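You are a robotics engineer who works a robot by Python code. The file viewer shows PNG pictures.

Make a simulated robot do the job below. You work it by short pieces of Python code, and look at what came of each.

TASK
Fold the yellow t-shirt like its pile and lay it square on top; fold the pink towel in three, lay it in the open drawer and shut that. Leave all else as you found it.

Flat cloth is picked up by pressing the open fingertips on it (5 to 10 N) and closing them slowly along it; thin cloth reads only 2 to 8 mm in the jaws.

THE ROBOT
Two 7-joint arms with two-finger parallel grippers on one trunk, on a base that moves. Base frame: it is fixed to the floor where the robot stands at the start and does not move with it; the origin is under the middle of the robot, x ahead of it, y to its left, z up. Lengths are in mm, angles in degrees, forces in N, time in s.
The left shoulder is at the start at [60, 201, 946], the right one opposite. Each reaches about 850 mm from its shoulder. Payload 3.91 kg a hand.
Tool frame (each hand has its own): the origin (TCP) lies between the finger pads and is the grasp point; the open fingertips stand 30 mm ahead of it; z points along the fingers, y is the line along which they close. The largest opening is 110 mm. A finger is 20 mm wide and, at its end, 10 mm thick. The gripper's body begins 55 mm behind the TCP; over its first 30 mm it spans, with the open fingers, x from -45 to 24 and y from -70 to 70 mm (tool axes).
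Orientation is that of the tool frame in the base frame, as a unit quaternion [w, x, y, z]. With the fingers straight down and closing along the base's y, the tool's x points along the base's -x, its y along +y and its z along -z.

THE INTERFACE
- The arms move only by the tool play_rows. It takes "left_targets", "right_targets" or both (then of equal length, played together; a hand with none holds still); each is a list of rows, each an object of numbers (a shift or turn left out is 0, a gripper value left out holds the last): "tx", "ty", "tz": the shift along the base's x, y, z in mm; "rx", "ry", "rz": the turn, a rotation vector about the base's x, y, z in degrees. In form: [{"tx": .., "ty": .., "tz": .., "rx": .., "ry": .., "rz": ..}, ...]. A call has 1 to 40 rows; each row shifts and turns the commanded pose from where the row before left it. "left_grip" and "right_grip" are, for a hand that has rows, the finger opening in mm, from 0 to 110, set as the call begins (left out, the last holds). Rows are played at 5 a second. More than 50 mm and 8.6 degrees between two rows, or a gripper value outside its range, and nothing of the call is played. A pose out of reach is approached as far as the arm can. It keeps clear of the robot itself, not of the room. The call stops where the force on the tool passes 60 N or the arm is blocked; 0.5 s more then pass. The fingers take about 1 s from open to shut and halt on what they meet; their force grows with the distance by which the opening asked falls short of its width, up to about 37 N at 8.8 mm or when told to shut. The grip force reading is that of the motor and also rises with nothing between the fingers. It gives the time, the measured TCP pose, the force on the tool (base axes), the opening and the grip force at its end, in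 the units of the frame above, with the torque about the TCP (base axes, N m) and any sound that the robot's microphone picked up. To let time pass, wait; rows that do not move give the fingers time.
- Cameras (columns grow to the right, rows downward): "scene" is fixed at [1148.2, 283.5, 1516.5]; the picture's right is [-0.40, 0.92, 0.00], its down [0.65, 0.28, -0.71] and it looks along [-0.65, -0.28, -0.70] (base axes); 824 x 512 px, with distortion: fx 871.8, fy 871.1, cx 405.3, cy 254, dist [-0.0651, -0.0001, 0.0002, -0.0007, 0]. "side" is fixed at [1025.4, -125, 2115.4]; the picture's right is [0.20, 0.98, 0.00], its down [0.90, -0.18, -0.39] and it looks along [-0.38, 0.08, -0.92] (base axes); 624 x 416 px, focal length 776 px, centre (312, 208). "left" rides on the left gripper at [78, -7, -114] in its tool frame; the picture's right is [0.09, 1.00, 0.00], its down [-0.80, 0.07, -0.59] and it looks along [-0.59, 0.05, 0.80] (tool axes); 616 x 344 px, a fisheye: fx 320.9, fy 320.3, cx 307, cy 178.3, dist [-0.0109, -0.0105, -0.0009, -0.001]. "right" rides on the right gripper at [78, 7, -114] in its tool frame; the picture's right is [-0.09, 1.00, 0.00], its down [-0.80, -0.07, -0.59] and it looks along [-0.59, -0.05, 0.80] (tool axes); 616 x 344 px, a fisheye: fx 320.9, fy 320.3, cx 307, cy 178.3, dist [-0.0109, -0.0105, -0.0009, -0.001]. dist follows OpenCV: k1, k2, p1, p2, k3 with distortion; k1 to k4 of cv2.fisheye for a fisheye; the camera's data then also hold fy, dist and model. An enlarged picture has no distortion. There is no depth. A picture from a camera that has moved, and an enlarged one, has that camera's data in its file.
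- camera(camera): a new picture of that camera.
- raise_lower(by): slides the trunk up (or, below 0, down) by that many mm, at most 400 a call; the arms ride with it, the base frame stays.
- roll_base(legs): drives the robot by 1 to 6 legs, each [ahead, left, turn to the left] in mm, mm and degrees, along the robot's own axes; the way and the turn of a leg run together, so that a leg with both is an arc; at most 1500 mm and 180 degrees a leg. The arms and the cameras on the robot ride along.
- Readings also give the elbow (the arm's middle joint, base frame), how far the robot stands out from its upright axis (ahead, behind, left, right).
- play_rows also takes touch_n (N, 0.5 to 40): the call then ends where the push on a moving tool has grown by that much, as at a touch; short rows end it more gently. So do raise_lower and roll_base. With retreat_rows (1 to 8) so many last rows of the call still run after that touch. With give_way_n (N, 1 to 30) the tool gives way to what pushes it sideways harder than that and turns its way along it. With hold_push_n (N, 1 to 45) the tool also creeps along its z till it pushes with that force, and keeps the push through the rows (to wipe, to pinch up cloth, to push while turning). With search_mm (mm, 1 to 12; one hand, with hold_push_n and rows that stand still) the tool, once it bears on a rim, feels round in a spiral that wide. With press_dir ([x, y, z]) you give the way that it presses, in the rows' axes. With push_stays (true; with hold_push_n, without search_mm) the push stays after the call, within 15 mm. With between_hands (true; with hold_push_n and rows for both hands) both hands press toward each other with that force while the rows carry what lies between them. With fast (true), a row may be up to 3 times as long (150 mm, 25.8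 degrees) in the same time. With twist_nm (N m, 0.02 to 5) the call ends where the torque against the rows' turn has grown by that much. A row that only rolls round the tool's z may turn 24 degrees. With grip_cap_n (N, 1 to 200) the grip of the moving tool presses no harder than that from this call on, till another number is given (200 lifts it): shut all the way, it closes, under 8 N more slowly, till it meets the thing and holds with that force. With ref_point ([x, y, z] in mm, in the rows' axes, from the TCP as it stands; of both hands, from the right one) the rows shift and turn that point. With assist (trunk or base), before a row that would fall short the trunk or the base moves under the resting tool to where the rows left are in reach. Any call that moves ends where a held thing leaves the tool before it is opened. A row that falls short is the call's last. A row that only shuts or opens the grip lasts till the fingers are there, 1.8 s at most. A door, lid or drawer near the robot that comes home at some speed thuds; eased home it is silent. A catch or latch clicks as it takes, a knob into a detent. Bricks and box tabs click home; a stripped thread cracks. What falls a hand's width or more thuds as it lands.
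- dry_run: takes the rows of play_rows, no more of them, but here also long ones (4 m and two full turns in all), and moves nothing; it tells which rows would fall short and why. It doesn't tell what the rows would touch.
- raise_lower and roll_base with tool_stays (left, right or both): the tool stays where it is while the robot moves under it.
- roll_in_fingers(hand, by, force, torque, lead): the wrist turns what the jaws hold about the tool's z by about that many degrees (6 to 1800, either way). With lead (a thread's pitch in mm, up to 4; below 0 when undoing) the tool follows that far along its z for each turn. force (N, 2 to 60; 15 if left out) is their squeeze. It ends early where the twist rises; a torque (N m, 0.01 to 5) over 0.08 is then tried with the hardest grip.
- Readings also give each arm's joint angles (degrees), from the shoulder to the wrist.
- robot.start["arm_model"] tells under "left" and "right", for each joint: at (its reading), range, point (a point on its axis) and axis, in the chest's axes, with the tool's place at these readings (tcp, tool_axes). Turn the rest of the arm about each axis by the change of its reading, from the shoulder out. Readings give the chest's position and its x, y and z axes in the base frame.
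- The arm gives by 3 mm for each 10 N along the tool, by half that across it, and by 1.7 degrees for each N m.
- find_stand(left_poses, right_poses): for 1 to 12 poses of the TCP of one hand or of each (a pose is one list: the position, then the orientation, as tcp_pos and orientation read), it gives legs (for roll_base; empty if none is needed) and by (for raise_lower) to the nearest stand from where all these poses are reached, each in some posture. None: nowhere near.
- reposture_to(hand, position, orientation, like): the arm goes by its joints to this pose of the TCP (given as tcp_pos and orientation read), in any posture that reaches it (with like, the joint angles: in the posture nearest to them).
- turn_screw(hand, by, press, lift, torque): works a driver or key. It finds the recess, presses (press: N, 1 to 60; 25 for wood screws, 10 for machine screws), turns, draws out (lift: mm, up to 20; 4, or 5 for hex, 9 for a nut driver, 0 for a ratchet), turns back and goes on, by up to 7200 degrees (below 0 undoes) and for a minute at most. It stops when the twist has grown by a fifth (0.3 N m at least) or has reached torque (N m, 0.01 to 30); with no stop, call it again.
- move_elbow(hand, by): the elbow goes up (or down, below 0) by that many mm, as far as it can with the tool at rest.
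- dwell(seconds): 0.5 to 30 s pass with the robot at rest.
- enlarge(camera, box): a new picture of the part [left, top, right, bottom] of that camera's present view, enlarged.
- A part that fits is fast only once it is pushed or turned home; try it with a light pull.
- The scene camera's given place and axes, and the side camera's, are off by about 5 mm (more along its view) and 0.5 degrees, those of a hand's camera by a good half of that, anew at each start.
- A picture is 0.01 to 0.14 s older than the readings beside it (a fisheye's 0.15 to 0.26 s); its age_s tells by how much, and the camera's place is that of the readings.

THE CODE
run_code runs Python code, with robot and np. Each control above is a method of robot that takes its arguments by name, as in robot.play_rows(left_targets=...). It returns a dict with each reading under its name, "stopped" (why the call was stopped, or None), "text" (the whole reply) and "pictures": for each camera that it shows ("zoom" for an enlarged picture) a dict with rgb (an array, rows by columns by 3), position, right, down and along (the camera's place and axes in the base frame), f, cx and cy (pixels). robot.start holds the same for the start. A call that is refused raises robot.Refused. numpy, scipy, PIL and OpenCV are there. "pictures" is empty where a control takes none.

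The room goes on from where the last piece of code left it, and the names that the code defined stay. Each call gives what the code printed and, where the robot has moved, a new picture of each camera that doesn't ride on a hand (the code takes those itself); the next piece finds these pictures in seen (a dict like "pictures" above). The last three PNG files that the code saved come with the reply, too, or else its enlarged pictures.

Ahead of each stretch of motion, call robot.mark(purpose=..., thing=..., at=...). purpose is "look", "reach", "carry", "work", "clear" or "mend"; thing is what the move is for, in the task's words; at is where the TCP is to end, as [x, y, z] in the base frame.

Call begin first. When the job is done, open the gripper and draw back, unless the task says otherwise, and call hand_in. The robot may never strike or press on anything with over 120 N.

Request:
begin()

```text
The code runs in /workdir/runs/start0.
t: 0.0
left_tcp_pos: [495.7, 191.5, 860.3]
left_orientation: [-0.001, 0.0, 1.0, 0.0]
left_contact_force: [0.0, 0.0, 0.0]
left_moment: [0.0, 0.0, 0.0]
left_opening: 109.9
left_grasp_force: 0.1
left_joint angles: [-9.6, 32.1, -4.2, 92.4, -20.7, 59.4, 17.3]
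left_elbow: [237.0, 271.0, 1225.0]
right_tcp_pos: [493.7, -216.0, 828.3]
right_orientation: [-0.001, 0.0, 1.0, 0.0]
right_contact_force: [0.0, 0.0, 0.0]
right_moment: [0.0, 0.0, 0.0]
right_opening: 109.9
right_grasp_force: 0.0
right_joint angles: [1.3, 33.7, 4.9, 94.6, -27.7, 56.1, 19.3]
right_elbow: [248.0, -302.0, 1209.0]
trunk travel left (down, up): [-390.0, 200.0]
robot x, y, heading: [0.9, -0.1, -0.0]
stands out: [550.0, 290.0, 340.0, 370.0]
chest position: [2.1, -0.1, 945.8]
chest axes: [[1.0, 0.0, -0.0022], [0.0, 1.0, 0.0001], [0.0022, -0.0001, 1.0]]
at 0 s; pictures: scene, side
```

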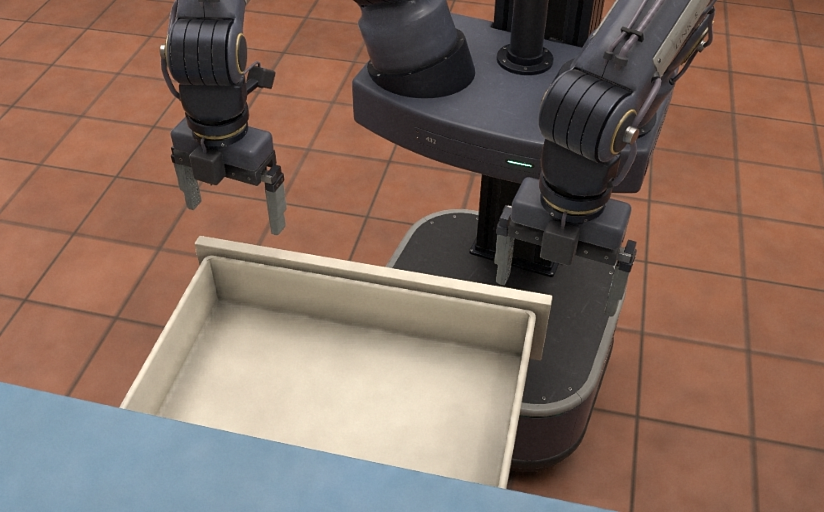

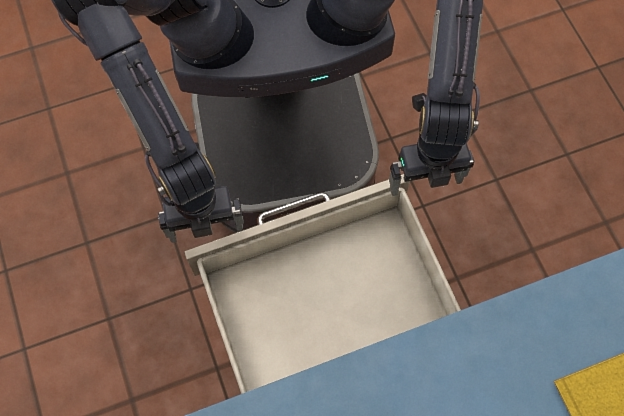

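```python
from PIL import Image
import cv2
print(robot.start.keys())
for k,v in robot.start.items():
    if k not in ('pictures','text'): print(k, v)
def save(p,name,s=1):
    im=Image.fromarray(p['rgb'])
    if s!=1: im=im.resize((int(im.width*s),int(im.height*s)),Image.LANCZOS)
    im.save(name)
L=robot.camera(camera='left'); R=robot.camera(camera='right')
print(L['text'])
print({k:v for k,v in L['pictures']['left'].items() if k!='rgb'})
save(L['pictures']['left'],'l.png',2); save(R['pictures']['right'],'r.png',2)
```

```text
dict_keys(['stopped', 'text', 't', 'left_tcp_pos', 'left_orientation', 'left_contact_force', 'left_moment', 'left_opening', 'left_grasp_force', 'left_joint angles', 'left_elbow', 'right_tcp_pos', 'right_orientation', 'right_contact_force', 'right_moment', 'right_opening', 'right_grasp_force', 'right_joint angles', 'right_elbow', 'trunk travel left (down, up)', 'robot x, y, heading', 'stands out', 'chest position', 'chest axes', 'pictures', 'arm_model'])
stopped None
t 0.0
left_tcp_pos [495.7, 191.5, 860.3]
left_orientation [-0.001, 0.0, 1.0, 0.0]
left_contact_force [0.0, 0.0, 0.0]
left_moment [0.0, 0.0, 0.0]
left_opening 109.9
left_grasp_force 0.1
left_joint angles [-9.6, 32.1, -4.2, 92.4, -20.7, 59.4, 17.3]
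left_elbow [237.0, 271.0, 1225.0]
right_tcp_pos [493.7, -216.0, 828.3]
right_orientation [-0.001, 0.0, 1.0, 0.0]
right_contact_force [0.0, 0.0, 0.0]
right_moment [0.0, 0.0, 0.0]
right_opening 109.9
right_grasp_force 0.0
right_joint angles [1.3, 33.7, 4.9, 94.6, -27.7, 56.1, 19.3]
right_elbow [248.0, -302.0, 1209.0]
trunk travel left (down, up) [-390.0, 200.0]
robot x, y, heading [0.9, -0.1, -0.0]
stands out [550.0, 290.0, 340.0, 370.0]
chest position [2.1, -0.1, 945.8]
chest axes [[1.0, 0.0, -0.0022], [0.0, 1.0, 0.0001], [0.0022, -0.0001, 1.0]]
arm_model {'left': {'at': [-9.62, 32.11, -4.16, 92.43, -20.73, 59.39, 17.26], 'range': [[-129.0, 129.0], [-84.0, 118.0], [-147.0, 147.0], [2.0, 152.0], [-164.0, 164.0], [-115.0, 115.0], [-172.0, 172.0]], 'point': [[58.3, 146.3, -150.8], [57.9, 201.5, 0.3], [110.9, 222.5, 84.2], [234.5, 271.5, 280.0], [316.6, 245.9, 229.4], [491.3, 191.6, 121.8], [491.5, 191.6, 51.8]], 'axis': [[-0.002, 0.343, 0.9393], [0.1679, 0.9261, -0.3378], [-0.5222, -0.2071, -0.8273], [0.1069, 0.9465, -0.3044], [-0.8232, 0.2559, 0.5068], [0.2974, 0.9548, 0.0008], [-0.003, 0.0, 1.0]], 'slides': [False, False, False, False, False, False, False], 'tcp': [491.9, 191.6, -83.2], 'tool_axes': [[-1.0, 0.0007, -0.003], [0.0007, 1.0, 0.0], [0.003, 0.0, -1.0]]}, 'right': {'at': [1.29, 33.71, 4.89, 94.64, -27.74, 56.06, 19.34], 'range': [[-129.0, 129.0], [-84.0, 118.0], [-147.0, 147.0], [2.0, 152.0], [-164.0, 164.0], [-115.0, 115.0], [-172.0, 172.0]], 'point': [[58.3, -146.1, -150.8], [57.9, -201.3, 0.4], [114.0, -231.4, 79.3], [244.9, -301.7, 263.5], [323.2, -274.2, 207.9], [489.6, -215.8, 89.9], [489.8, -215.8, 19.9]], 'axis': [[0.002, 0.3428, -0.9394], [0.0218, 0.9392, 0.3428], [0.5531, -0.2969, 0.7784], [-0.0492, 0.9211, 0.3863], [0.7842, 0.2751, -0.5562], [-0.3315,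 0.9435, -0.0006], [0.0026, 0.0002, -1.0]], 'slides': [False, False, False, False, False, False, False], 'tcp': [490.1, -215.8, -115.1], 'tool_axes': [[-1.0, -0.0003, -0.0026], [-0.0003, 1.0, 0.0002], [0.0026, 0.0002, -1.0]]}}
taken
{'position': array([417.4, 183.4, 973.7]), 'right': array([-8.610e-02,  9.963e-01,  8.000e-04]), 'down': array([0.8027, 0.0689, 0.5924]), 'along': array([ 0.5902,  0.0516, -0.8056]), 'f': 320.9, 'cx': 307.0, 'cy': 178.3, 'fy': 320.3, 'dist': array([-0.0109, -0.0105, -0.0009, -0.001 ]), 'model': 'fisheye', 'age_s': 0.199}
at 0 s; pictures: l.png, r.png
```

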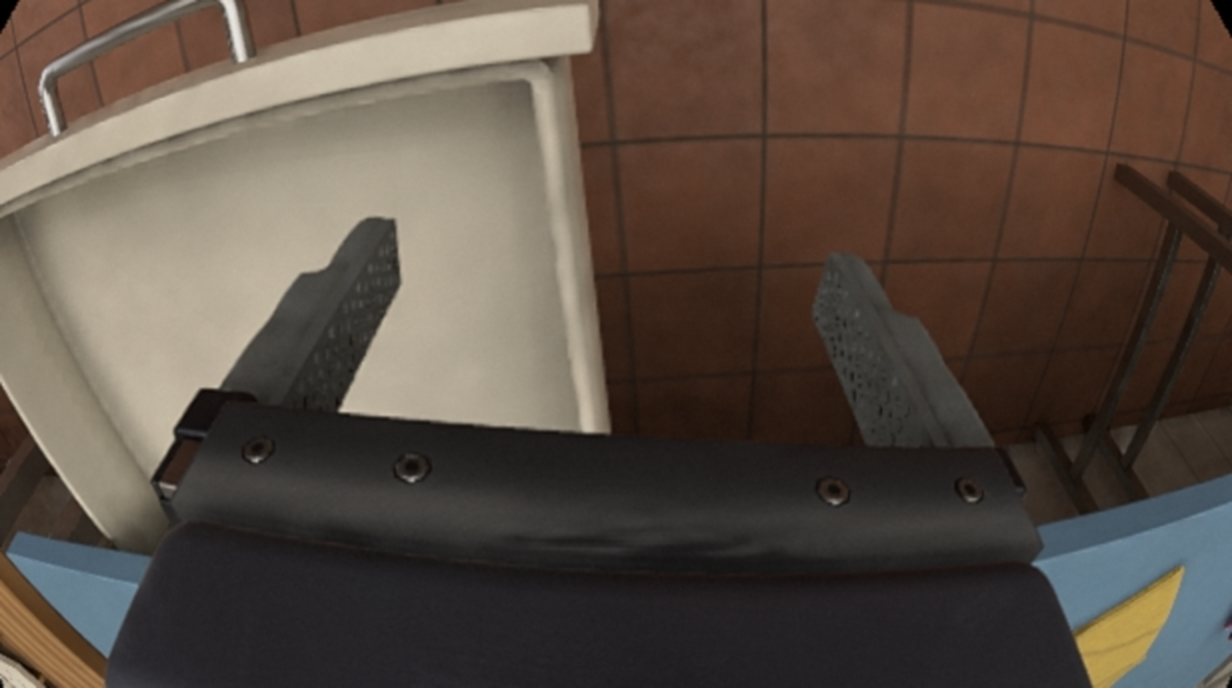

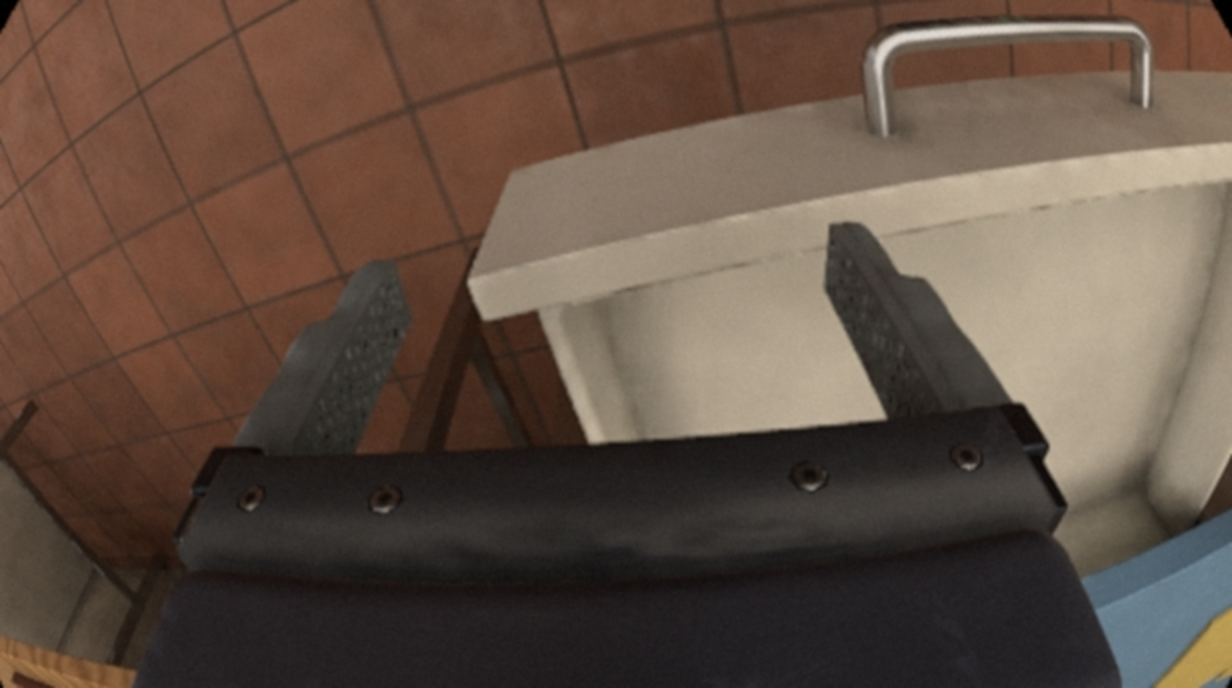

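```python
from scipy.spatial.transform import Rotation as Rot
def ray(p,u,v):
    f=p['f']; fy=p.get('fy',f)
    K=np.array([[f,0,p['cx']],[0,fy,p['cy']],[0,0,1.]])
    pt=np.array([[[u,v]]],float)
    if p.get('dist') is not None and p.get('model')=='fisheye':
        n=cv2.fisheye.undistortPoints(pt,K,np.array(p['dist'],float).reshape(4,1))[0,0]
    elif p.get('dist') is not None:
        n=cv2.undistortPoints(pt,K,np.array(p['dist'],float))[0,0]
    else: n=np.array([(u-p['cx'])/f,(v-p['cy'])/fy])
    d=n[0]*np.array(p['right'])+n[1]*np.array(p['down'])+np.array(p['along'])
    return np.array(p['position'],float), d/np.linalg.norm(d)
def onz(p,u,v,z):
    o,d=ray(p,u,v); return o+d*(z-o[2])/d[2]
def tri(*obs):
    A=np.zeros((3,3));b=np.zeros(3);rs=[]
    for p,u,v in obs:
        o,d=ray(p,u,v);M=np.eye(3)-np.outer(d,d);A+=M;b+=M@o;rs.append((o,M))
    x=np.linalg.solve(A,b)
    return x,[round(float(np.linalg.norm(M@(x-o))),1) for o,M in rs]
def proj(p,P):
    P=np.atleast_2d(np.array(P,float))-np.array(p['position'])
    c=np.stack([P@np.array(p['right']),P@np.array(p['down']),P@np.array(p['along'])],1)
    f=p['f']; fy=p.get('fy',f)
    if p.get('model')=='fisheye':
        r=np.hypot(c[:,0],c[:,1]); th=np.arctan2(r,c[:,2]); k=p['dist']
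        td=th*(1+k[0]*th**2+k[1]*th**4+k[2]*th**6+k[3]*th**8)
        s=td/np.maximum(r,1e-9)
        out=np.stack([f*c[:,0]*s+p['cx'],fy*c[:,1]*s+p['cy']],1)
        out[th>1.35]=-1000
        return out
    x=c[:,0]/c[:,2];y=c[:,1]/c[:,2]
    if p.get('dist') is not None:
        k1,k2,p1,p2,k3=p['dist'];r2=x*x+y*y;g=1+k1*r2+k2*r2**2+k3*r2**3
        x,y=x*g+2*p1*x*y+p2*(r2+2*x*x),y*g+p1*(r2+2*y*y)+2*p2*x*y
    out=np.stack([f*x+p['cx'],fy*y+p['cy']],1); out[c[:,2]<=0]=-1000
    return out
S0=robot.start['pictures']['scene'];D0=robot.start['pictures']['side']
print({k:v for k,v in S0.items() if k!='rgb'});print({k:v for k,v in D0.items() if k!='rgb'})
save(S0,'s.png',2);save(D0,'d.png',2.5)
L0=L['pictures']['left'];R0=R['pictures']['right']
```

```text
{'position': array([1148.2,  283.5, 1516.5]), 'right': array([-0.3953,  0.9186,  0.    ]), 'down': array([ 0.6455,  0.2778, -0.7114]), 'along': array([-0.6535, -0.2812, -0.7028]), 'f': 871.8, 'cx': 405.3, 'cy': 254.0, 'fy': 871.1, 'dist': array([-0.0651, -0.0001,  0.0002, -0.0007,  0.    ]), 'model': 'radial', 'age_s': 0.12}
{'position': array([1025.4, -125. , 2115.4]), 'right': array([0.1988, 0.98  , 0.    ]), 'down': array([ 0.9024, -0.1831, -0.3901]), 'along': array([-0.3824,  0.0776, -0.9208]), 'f': 776.3, 'cx': 312.0, 'cy': 208.0, 'age_s': 0.097}
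at 0 s; pictures: s.png, d.png
```

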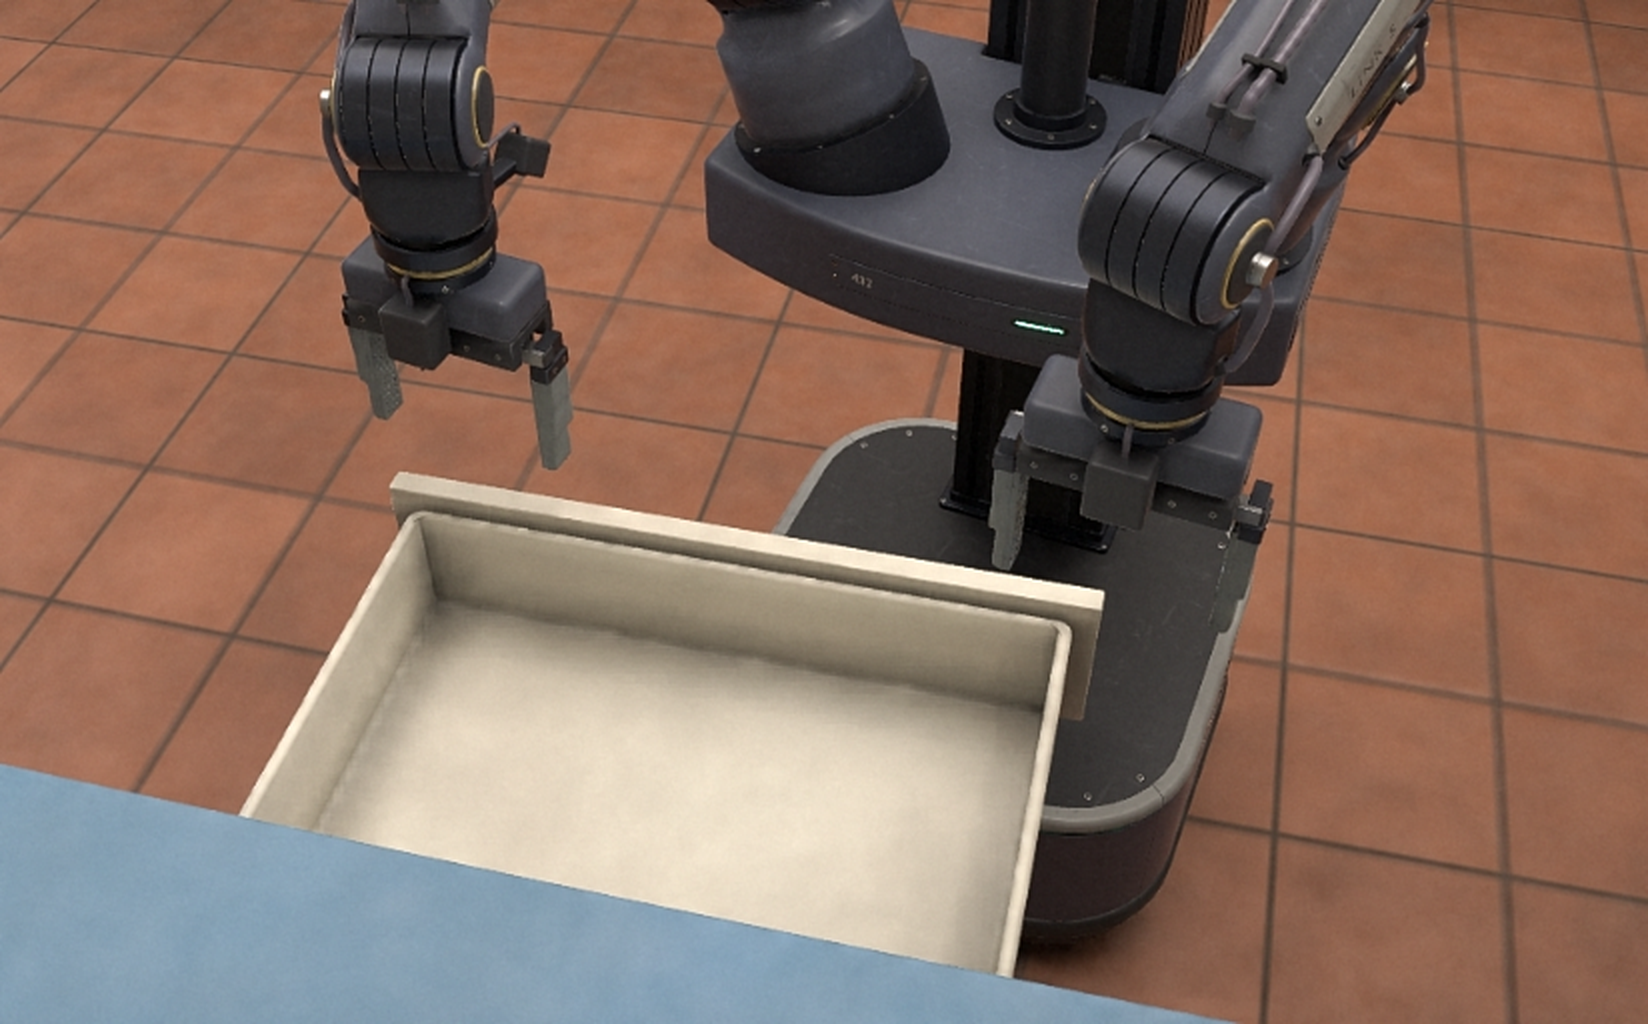

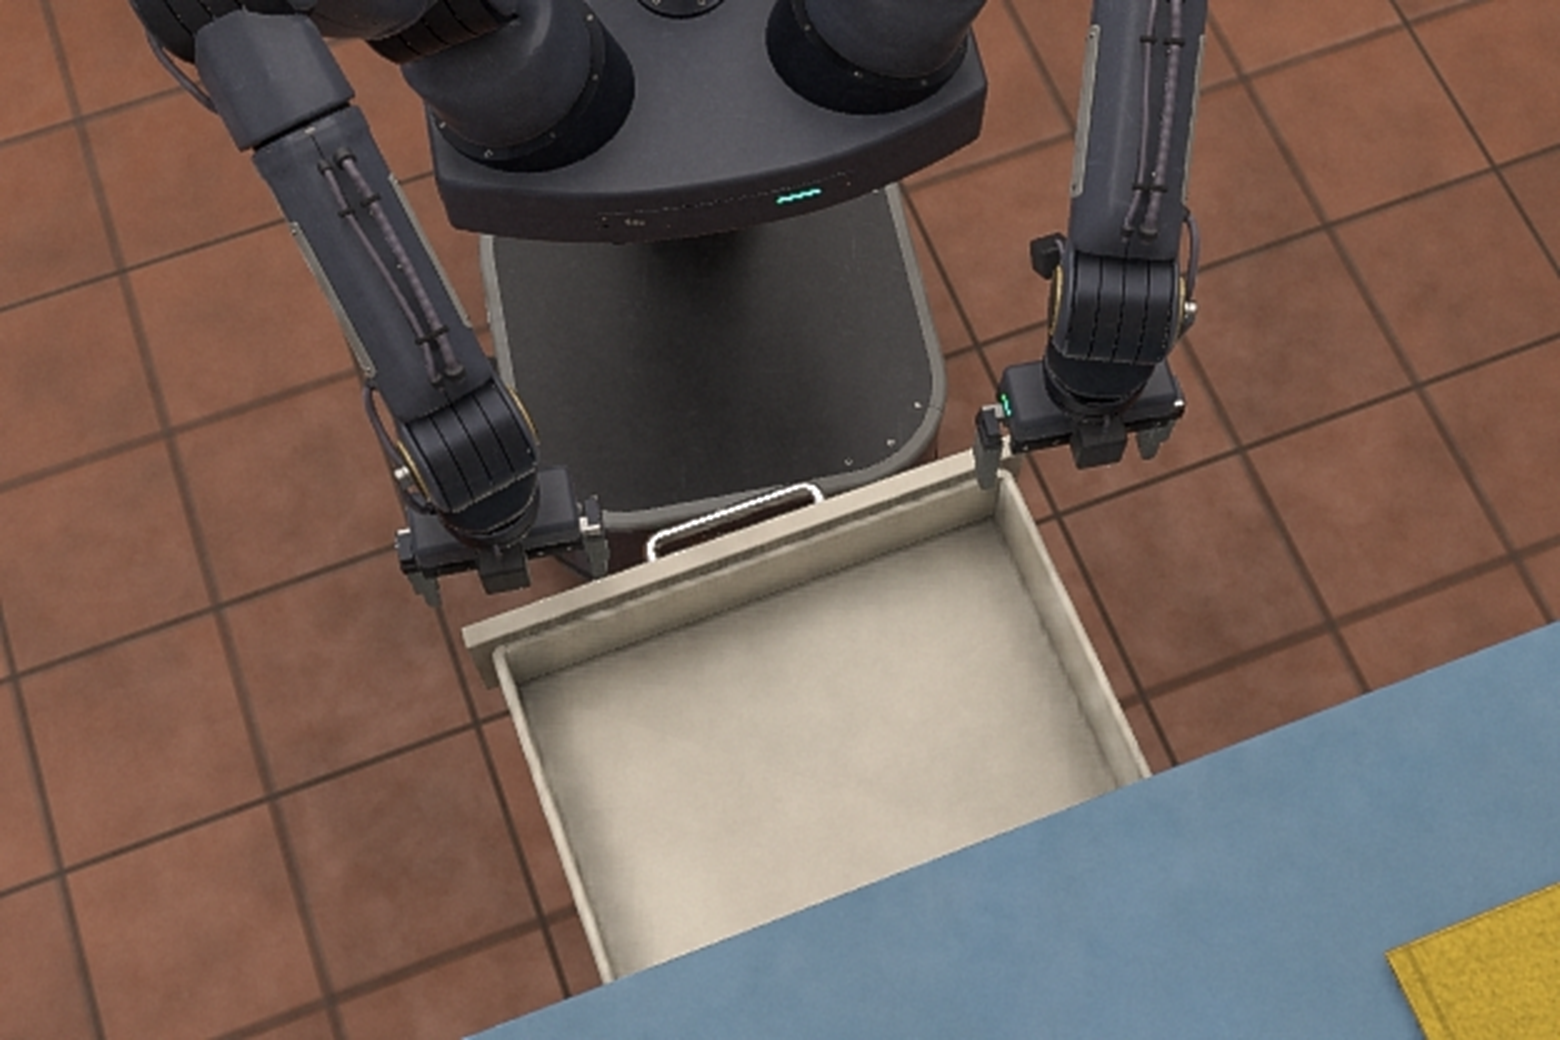

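```python
s=lambda u,v:(S0,u/2-.25,v/2-.25); d=lambda u,v:(D0,u/2.5-.3,v/2.5-.3); l=lambda u,v:(L0,u/2-.25,v/2-.25); r=lambda u,v:(R0,u/2-.25,v/2-.25)
print('front panel top right outer',tri(s(399,473),d(462,629),r(470,283)))
print('front panel top right inner',tri(s(390,488),d(468,646),r(484,320)))
print('front panel top left inner',tri(s(1103,607),l(592,52)))
print('box top right',tri(s(413,513),d(495,648)))
print('box top left',tri(s(1068,625),d(1006,470),l(548,62)))
print('box bottom right',tri(s(437,600),d(520,686)))
print('box bottom left',tri(s(1035,712),d(996,518)))
print('handle',tri(d(653,558),r(882,136),l(55,133)),tri(d(820,500),r(1142,106),l(243,60)))
print('yellow corner',tri(d(1386,952),l(1183,567)))
for z in (700,720,740,760,780,800):
    print(z,[onz(*x,z).round() [:2] for x in (s(0,765),s(1230,1023),d(465,1039),d(1559,623))])
```

```text
front panel top right outer (array([ 512.02085603, -264.31986329,  764.76779609]), [10.1, 10.2, 0.2])
front panel top right inner (array([ 526.18770158, -261.95742887,  765.21346412]), [10.0, 10.3, 0.6])
front panel top left inner (array([452.12378713, 174.67324361, 759.86859449]), [4.5, 4.5])
box top right (array([ 527.96352634, -244.46378564,  752.3337116 ]), [11.5, 11.5])
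box top left (array([457.88707144, 161.92284835, 750.70241793]), [10.5, 8.7, 2.3])
box bottom right (array([ 535.84146171, -235.18036377,  682.72326585]), [10.6, 10.6])
box bottom left (array([475.04227963, 154.24628998, 689.81824341]), [12.8, 12.8])
handle (array([ 474.88427638, -112.02372791,  728.59329044]), [13.4, 10.1, 8.3]) (array([452.95738538,  24.34607399, 725.83752572]), [14.6, 10.7, 7.0])
yellow corner (array([742.48929639, 424.83021225, 810.53088737]), [158.9, 158.9])
700 [array([ 774., -396.]), array([651., 305.]), array([ 785., -306.]), array([642., 568.])]
720 [array([ 784., -379.]), array([663., 305.]), array([ 789., -303.]), array([647., 558.])]
740 [array([ 793., -363.]), array([676., 304.]), array([ 792., -300.]), array([653., 548.])]
760 [array([ 802., -346.]), array([688., 304.]), array([ 796., -298.]), array([658., 539.])]
780 [array([ 811., -330.]), array([700., 303.]), array([ 799., -295.]), array([663., 529.])]
800 [array([ 820., -313.]), array([712., 303.]), array([ 802., -293.]), array([669., 519.])]
at 0 s; pictures: none, as the robot has not moved
```

```python
R0m=np.diag([-1.,1,-1])
def ori(yaw=0,tilt=0,roll=0):
    # roll about the vertical first (hand spin), then tilt forward, then yaw
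    return Rot.from_euler('z',yaw,degrees=True)*Rot.from_euler('y',-tilt,degrees=True)*Rot.from_euler('z',roll,degrees=True)*Rot.from_matrix(R0m)
def q2R(q): return Rot.from_quat([q[1],q[2],q[3],q[0]])
def R2q(R):
    q=R.as_quat(); return [float(q[3]),float(q[0]),float(q[1]),float(q[2])]
state=dict(robot.start)
def upd(res):
    global state
    state={**state,**{k:v for k,v in res.items() if k!='pictures'}}
    return res
def pose(h): return np.array(state[h+'_tcp_pos'],float), q2R(state[h+'_orientation'])
def rows_from(poses,p0,Ra):
    rows=[]
    for p,Rb in poses:
        dp=np.array(p,float)-p0; rv=(Rb*Ra.inv()).as_rotvec(degrees=True)
        rows.append(dict(tx=float(dp[0]),ty=float(dp[1]),tz=float(dp[2]),rx=float(rv[0]),ry=float(rv[1]),rz=float(rv[2])))
        p0=np.array(p,float);Ra=Rb
    return rows
def line(p0,Ra,p1,Rb,n):
    rv=(Rb*Ra.inv()).as_rotvec()
    return [(p0+(np.array(p1,float)-p0)*t,Rot.from_rotvec(rv*t)*Ra) for t in np.arange(1,n+1)/n]
def nneed(p0,Ra,p1,Rb,v=40,w=7.5):
    return int(max(1,np.ceil(np.linalg.norm(np.array(p1)-p0)/v),np.ceil(np.degrees((Rb*Ra.inv()).magnitude())/w)))
def brief(res):
    print('stopped:',res.get('stopped'),'t',res.get('t'))
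    for h in ('left','right'):
        if h+'_tcp_pos' in res: print(h,res[h+'_tcp_pos'],res[h+'_orientation'],'F',res[h+'_contact_force'],'open',res[h+'_opening'],'g',res[h+'_grasp_force'],'J',res.get(h+'_joint angles'))
pl,Rl=pose('left');pr,Rr=pose('right')
tl=([470,330,1250],ori(40,22));tr=([480,-170,1220],ori(9,20))
n=max(nneed(pl,Rl,*tl),nneed(pr,Rr,*tr))
rl=rows_from(line(pl,Rl,*tl,n),pl,Rl);rr=rows_from(line(pr,Rr,*tr,n),pr,Rr)
print(n,robot.dry_run(left_targets=rl,right_targets=rr)['text'])
```

```text
11 every row is in reach
at 0 s; pictures: scene, side
```

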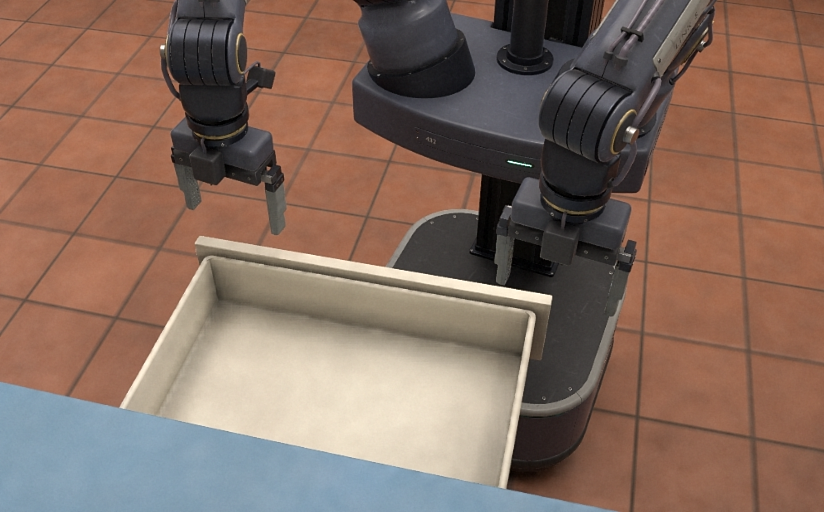

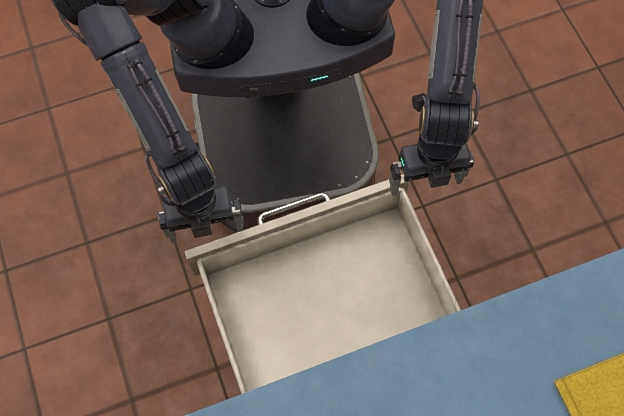

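```python
robot.mark(purpose='look',thing='yellow t-shirt, its pile and the pink towel',at=[470,330,1250])
res=upd(robot.play_rows(left_targets=rl,right_targets=rr));brief(res)
print(list(res['pictures'].keys()))
robot.dwell(seconds=0.5)
def cam(c):
    return robot.camera(camera=c)['pictures'][c]
L1=cam('left');R1=cam('right')
def saver(p,name,s=2):
    im=Image.fromarray(p['rgb']); im=im.resize((int(im.width*s),int(im.height*s)),Image.LANCZOS); im.save(name)
saver(L1,'l.png',2.5);saver(R1,'r.png',2.5)
```

```text
stopped: None t 3.4
left [470.0, 330.0, 1249.9] [0.18, -0.335, 0.923, 0.065] F [0.3, 0.1, 0.2] open 109.9 g 0.0 J [-20.9, 17.2, -10.1, 40.2, -35.1, 107.1, 33.1]
right [480.2, -169.7, 1220.6] [0.172, -0.076, 0.982, 0.012] F [0.1, -0.1, 0.2] open 109.9 g 0.0 J [-18.5, 17.7, 14.2, 52.0, -29.2, 100.3, 11.5]
[]
at 4 s; pictures: scene, side, l.png, r.png
```

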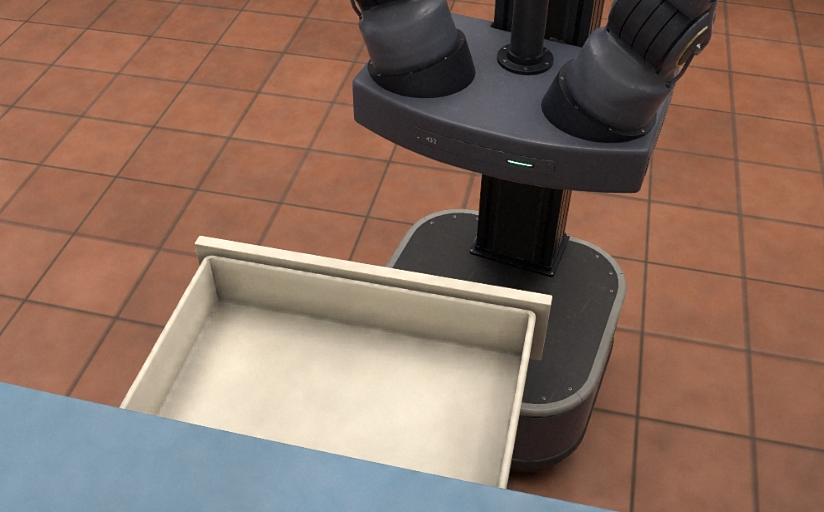

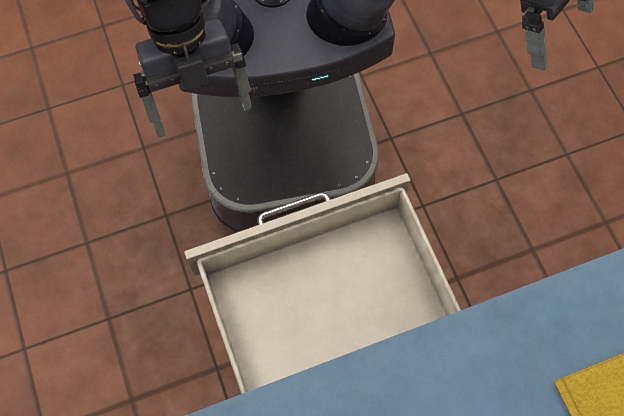

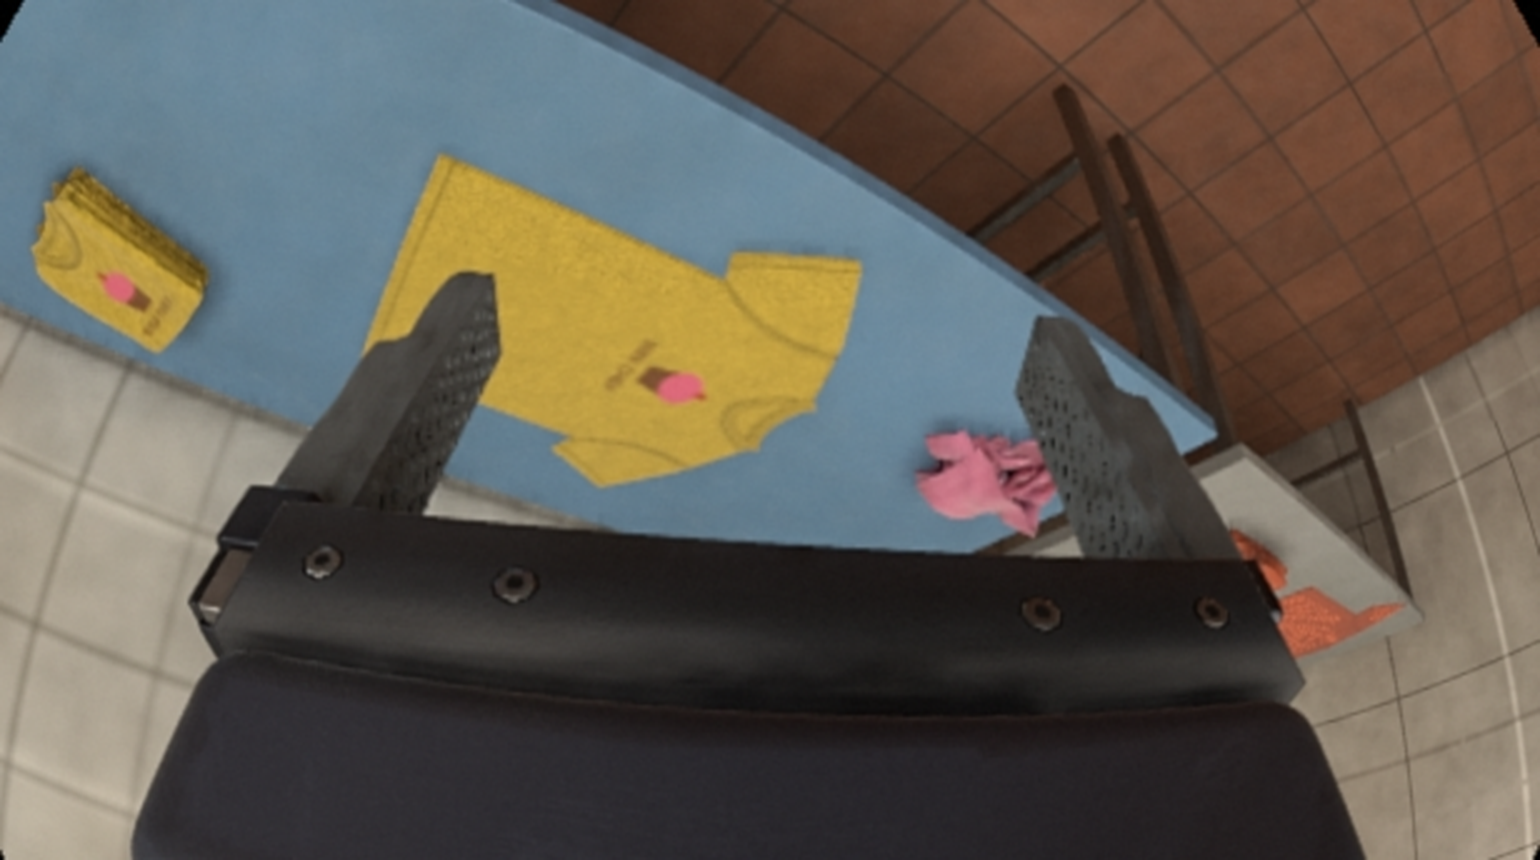

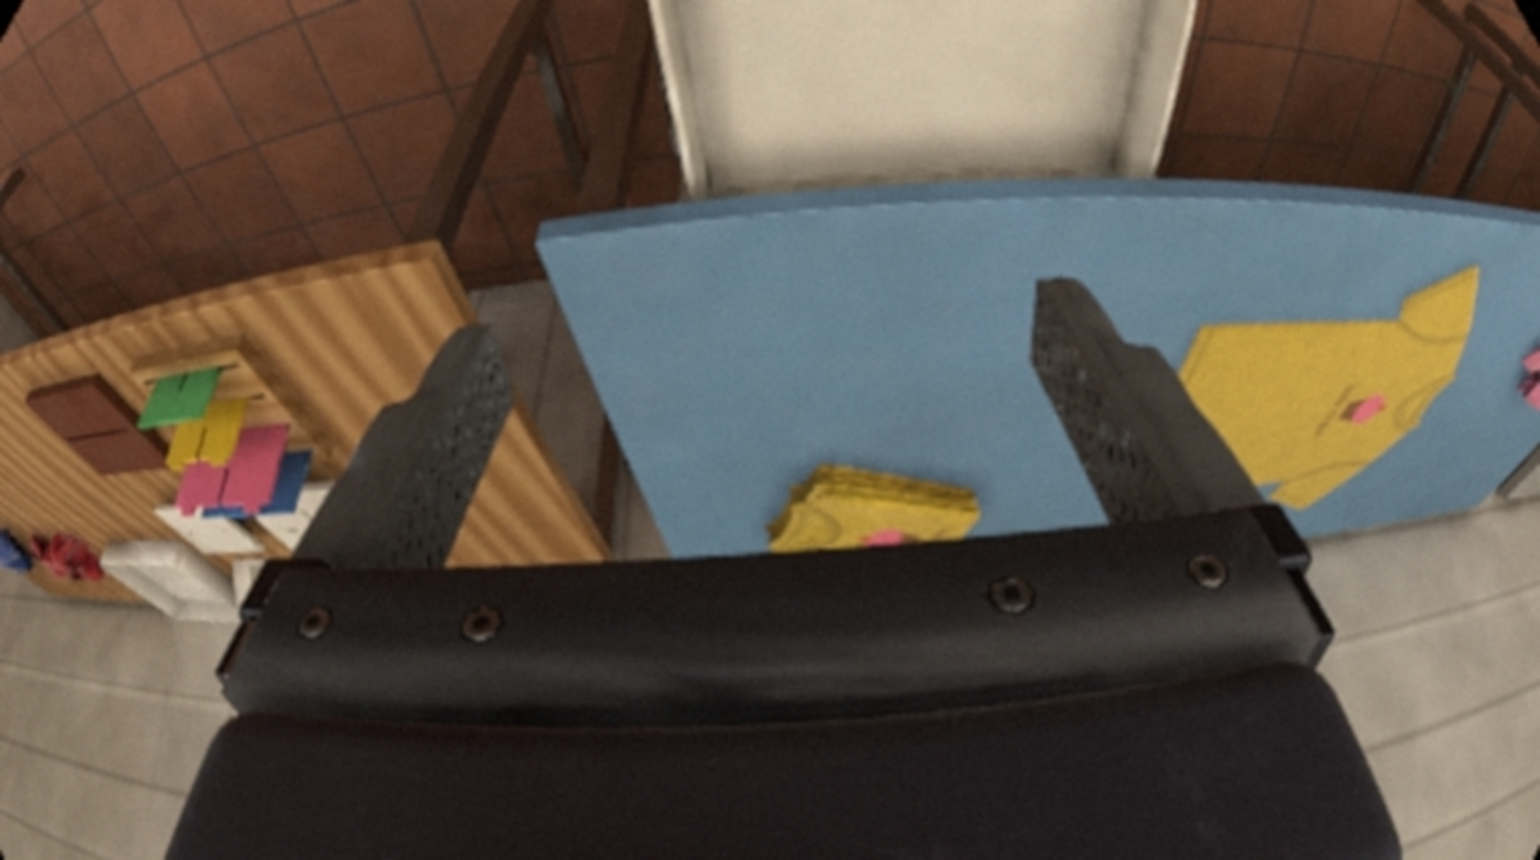

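```python
def zoom(c,box):
    return robot.enlarge(camera=c,box=box)['pictures']['zoom']
Zp=zoom('left',[0,50,110,160]); Zs=zoom('left',[135,50,355,205]); Zt=zoom('left',[350,150,450,230])
print(Zp['rgb'].shape,Zs['rgb'].shape,Zt['rgb'].shape,{k:v for k,v in Zp.items() if k!='rgb'})
saver(Zp,'zp.png',1.5);saver(Zs,'zs.png',2);saver(Zt,'zt.png',1.5)
l=lambda u,v:(L1,u/2.5-.3,v/2.5-.3); r=lambda u,v:(R1,u/2.5-.3,v/2.5-.3)
print('hem near',tri(l(443,155),r(1201,327),d(1386,952)),tri(l(443,155),r(1201,327)))
print('sleeve near top',tri(l(861,263),r(1478,267),(L0,1183/2,567/2)))
print('sleeve near low',tri(l(733,254),r(1404,301)))
print('far sleeve',tri(l(601,486),r(1301,508)),tri(l(553,449),r(1272,497)))
print('ice',tri(l(681,389),r(1369,408)))
print('pile ice',tri(l(119,288),r(884,542)))
```

```text
(616, 616, 3) (616, 616, 3) (616, 616, 3) {'position': array([ 386. ,  249.6, 1325.4]), 'right': array([-0.7012,  0.7123, -0.0318]), 'down': array([0.3544, 0.3869, 0.8513]), 'along': array([ 0.6187,  0.5857, -0.5236]), 'f': 636.9, 'cx': 1068.5, 'cy': 552.7, 'age_s': 0.21}
hem near (array([870.76137038, 315.55413392, 805.12470403]), [2.8, 3.7, 4.8]) (array([872.70444635, 313.92333806, 802.84280521]), [2.1, 2.1])
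sleeve near top (array([711.62708713, 665.6801647 , 804.95501687]), [1.5, 2.8, 1.4])
sleeve near low (array([785.73960658, 574.14526011, 808.85117765]), [1.5, 1.5])
far sleeve (array([1253.05390608,  750.15331762,  804.8951907 ]), [2.8, 2.8]) (array([1201.06143023,  640.87593674,  814.36046233]), [2.1, 2.1])
ice (array([982.73865915, 676.32154035, 809.01841135]), [1.3, 1.3])
pile ice (array([1272.68735136,   45.60353137,  835.93829675]), [2.4, 2.4])
at 4 s; pictures: zp.png, zs.png, zt.png
```

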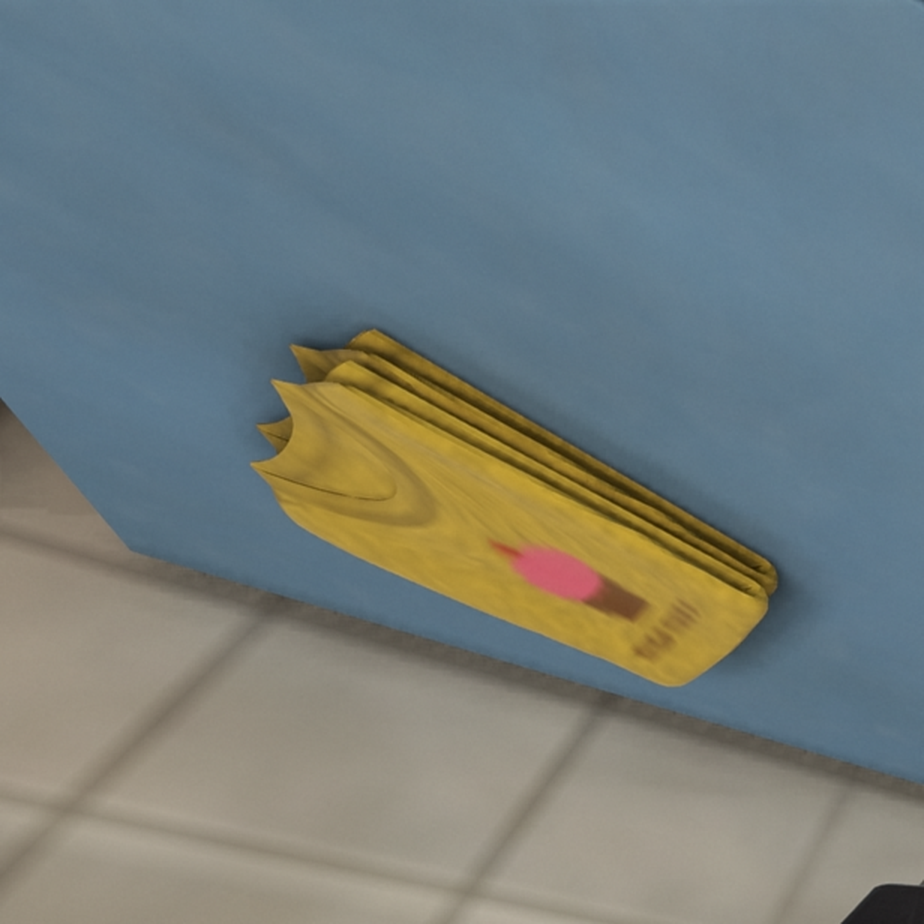

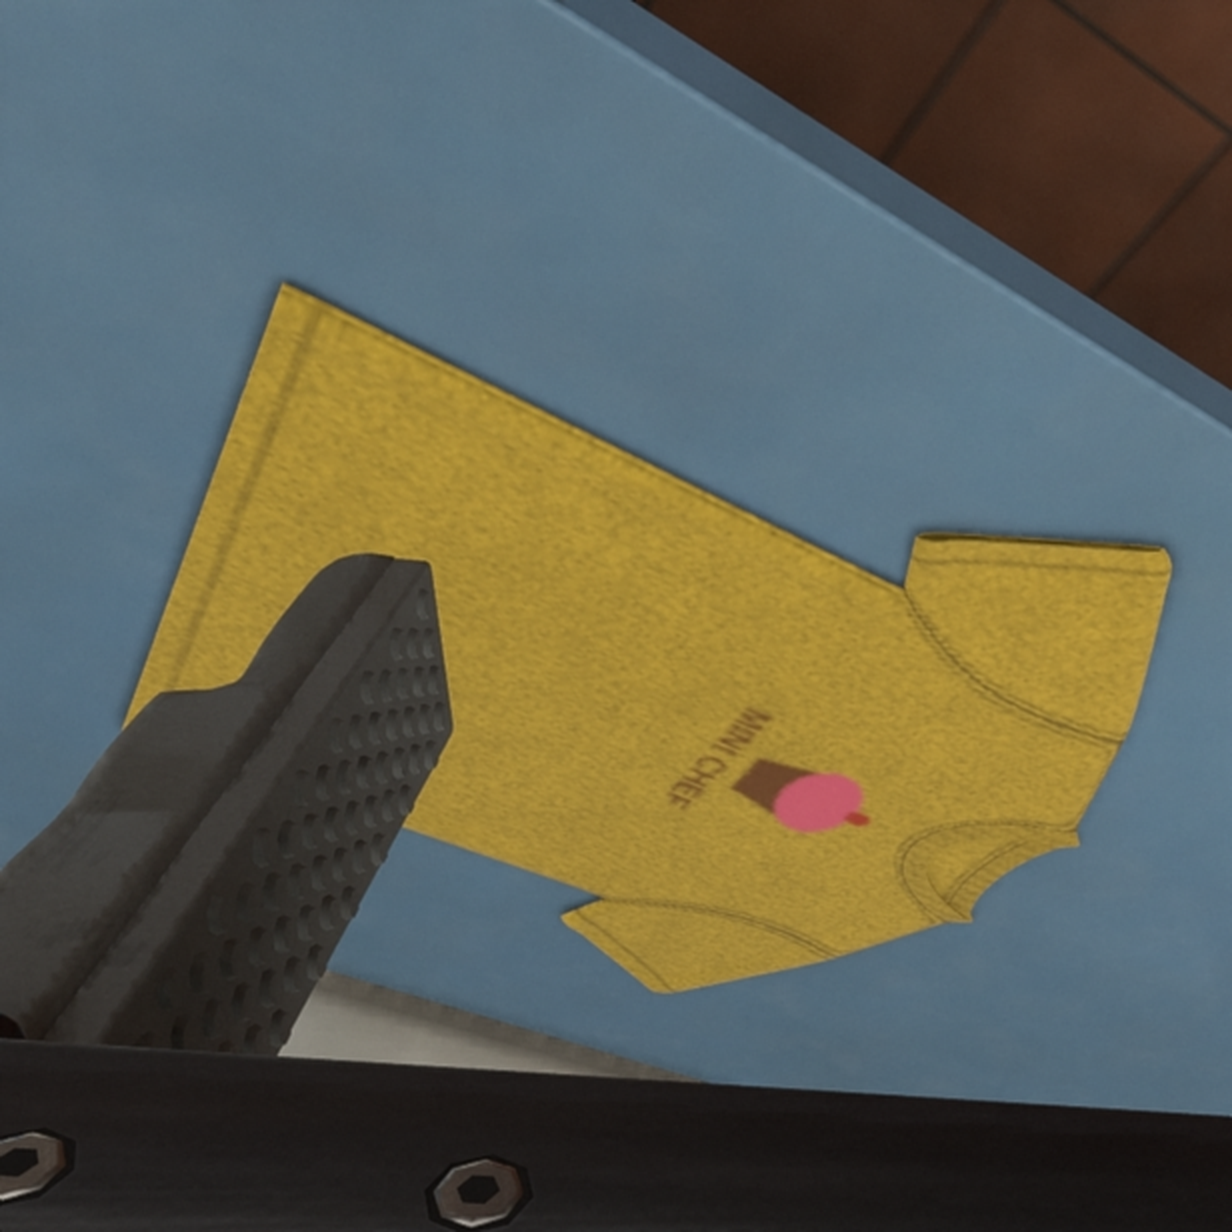

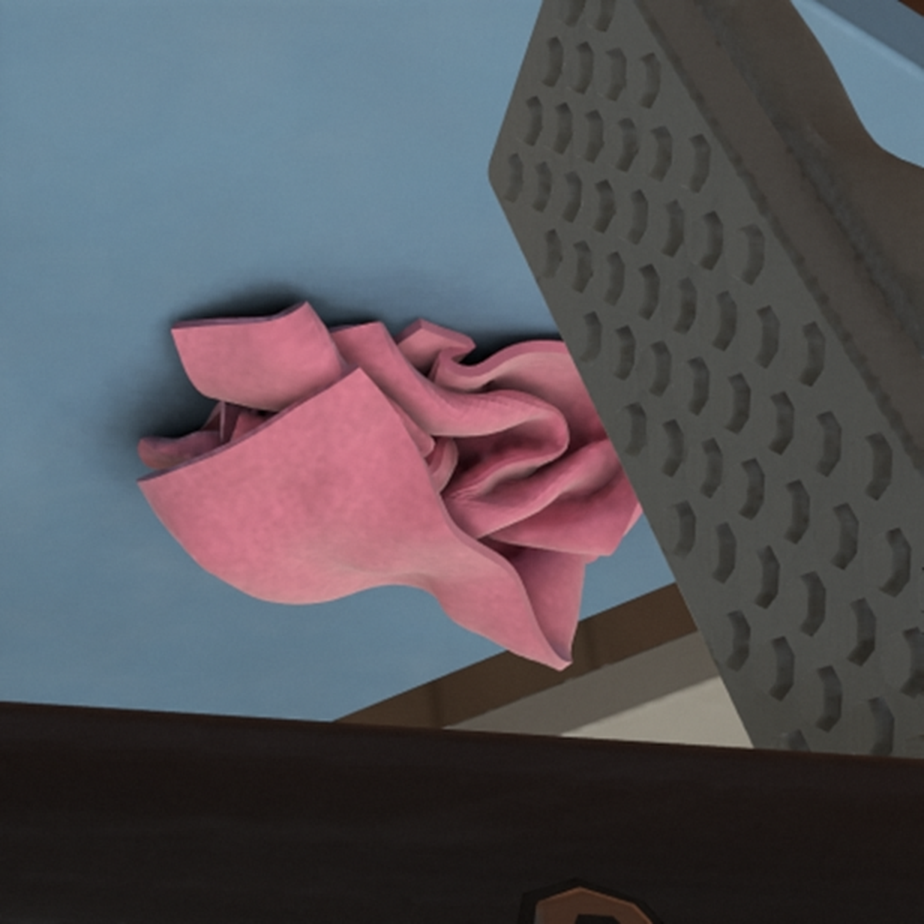

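```python
ZT=803.
e1=onz(*r(541,240),ZT); e2=onz(*r(1500,218),ZT); e3=onz(*l(1215,434),ZT); e4=onz(*l(520,0),ZT)
print(e1,e2,e3,e4)
dv=e3-e1; TH=np.degrees(np.arctan2(-dv[0],dv[1])); print(TH)
def Tm(): return Rot.from_euler('z',TH,degrees=True)
def T2B(a,b,z): return Tm().apply([a,b,z])
def B2T(P): return Tm().inv().apply(P)
def ortho(p,arange,brange,z,res=1.0,grid=50,name=None,interp=cv2.INTER_CUBIC):
    # picture: up = +a (away from robot), left = +b
    a=np.arange(arange[1],arange[0],-res); b=np.arange(brange[1],brange[0],-res)
    Bb,Aa=np.meshgrid(b,a)
    P=Tm().apply(np.stack([Aa.ravel(),Bb.ravel(),np.full(Aa.size,float(z))],1))
    uv=proj(p,P).astype(np.float32)
    im=cv2.remap(np.ascontiguousarray(p['rgb']),uv[:,0].reshape(Aa.shape),uv[:,1].reshape(Aa.shape),interp)
    raw=im.copy()
    if grid:
        ov=im.copy()
        for av in np.arange(np.ceil(arange[0]/grid)*grid,arange[1],grid):
            y=int(round((arange[1]-av)/res)); cv2.line(ov,(0,y),(im.shape[1],y),(255,255,255),1)
        for bv in np.arange(np.ceil(brange[0]/grid)*grid,brange[1],grid):
            x=int(round((brange[1]-bv)/res)); cv2.line(ov,(x,0),(x,im.shape[0]),(255,255,255),1)
        im=cv2.addWeighted(ov,0.3,im,0.7,0)
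        for av in np.arange(np.ceil(arange[0]/grid)*grid,arange[1],grid):
            y=int(round((arange[1]-av)/res)); cv2.putText(im,str(int(av)),(2,y-2),0,0.42,(255,255,255),1,cv2.LINE_AA)
        for bv in np.arange(np.ceil(brange[0]/grid)*grid,brange[1],grid):
            x=int(round((brange[1]-bv)/res)); cv2.putText(im,str(int(bv)),(x+2,12),0,0.42,(255,255,255),1,cv2.LINE_AA)
    if name: Image.fromarray(im).save(name)
    return im,raw
print(B2T(e1),B2T(e2),B2T(e3),B2T(e4))
_=ortho(L1,(650,1500),(-550,1400),ZT,1.25,100,'o1.png')
_=ortho(Zs,(750,1400),(100,750),ZT+3,0.6,50,'o2.png')
_=ortho(Zp,(1100,1450),(-400,50),836,0.45,50,'o3.png')
```

```text
[ 807.60740732 -324.56920422  803.        ] [640.42412293 649.59351378 803.        ] [ 548.23188404 1208.34262532  803.        ] [699.62688949 286.06349812 803.        ]
9.60373888909637
[ 742.14002977 -454.75605428  803.        ] [739.82236854 533.64562529 803.        ] [ 742.14002977 1099.94466908  803.        ] [737.54658209 165.33344703 803.        ]
at 4 s; pictures: o1.png, o2.png, o3.png
```

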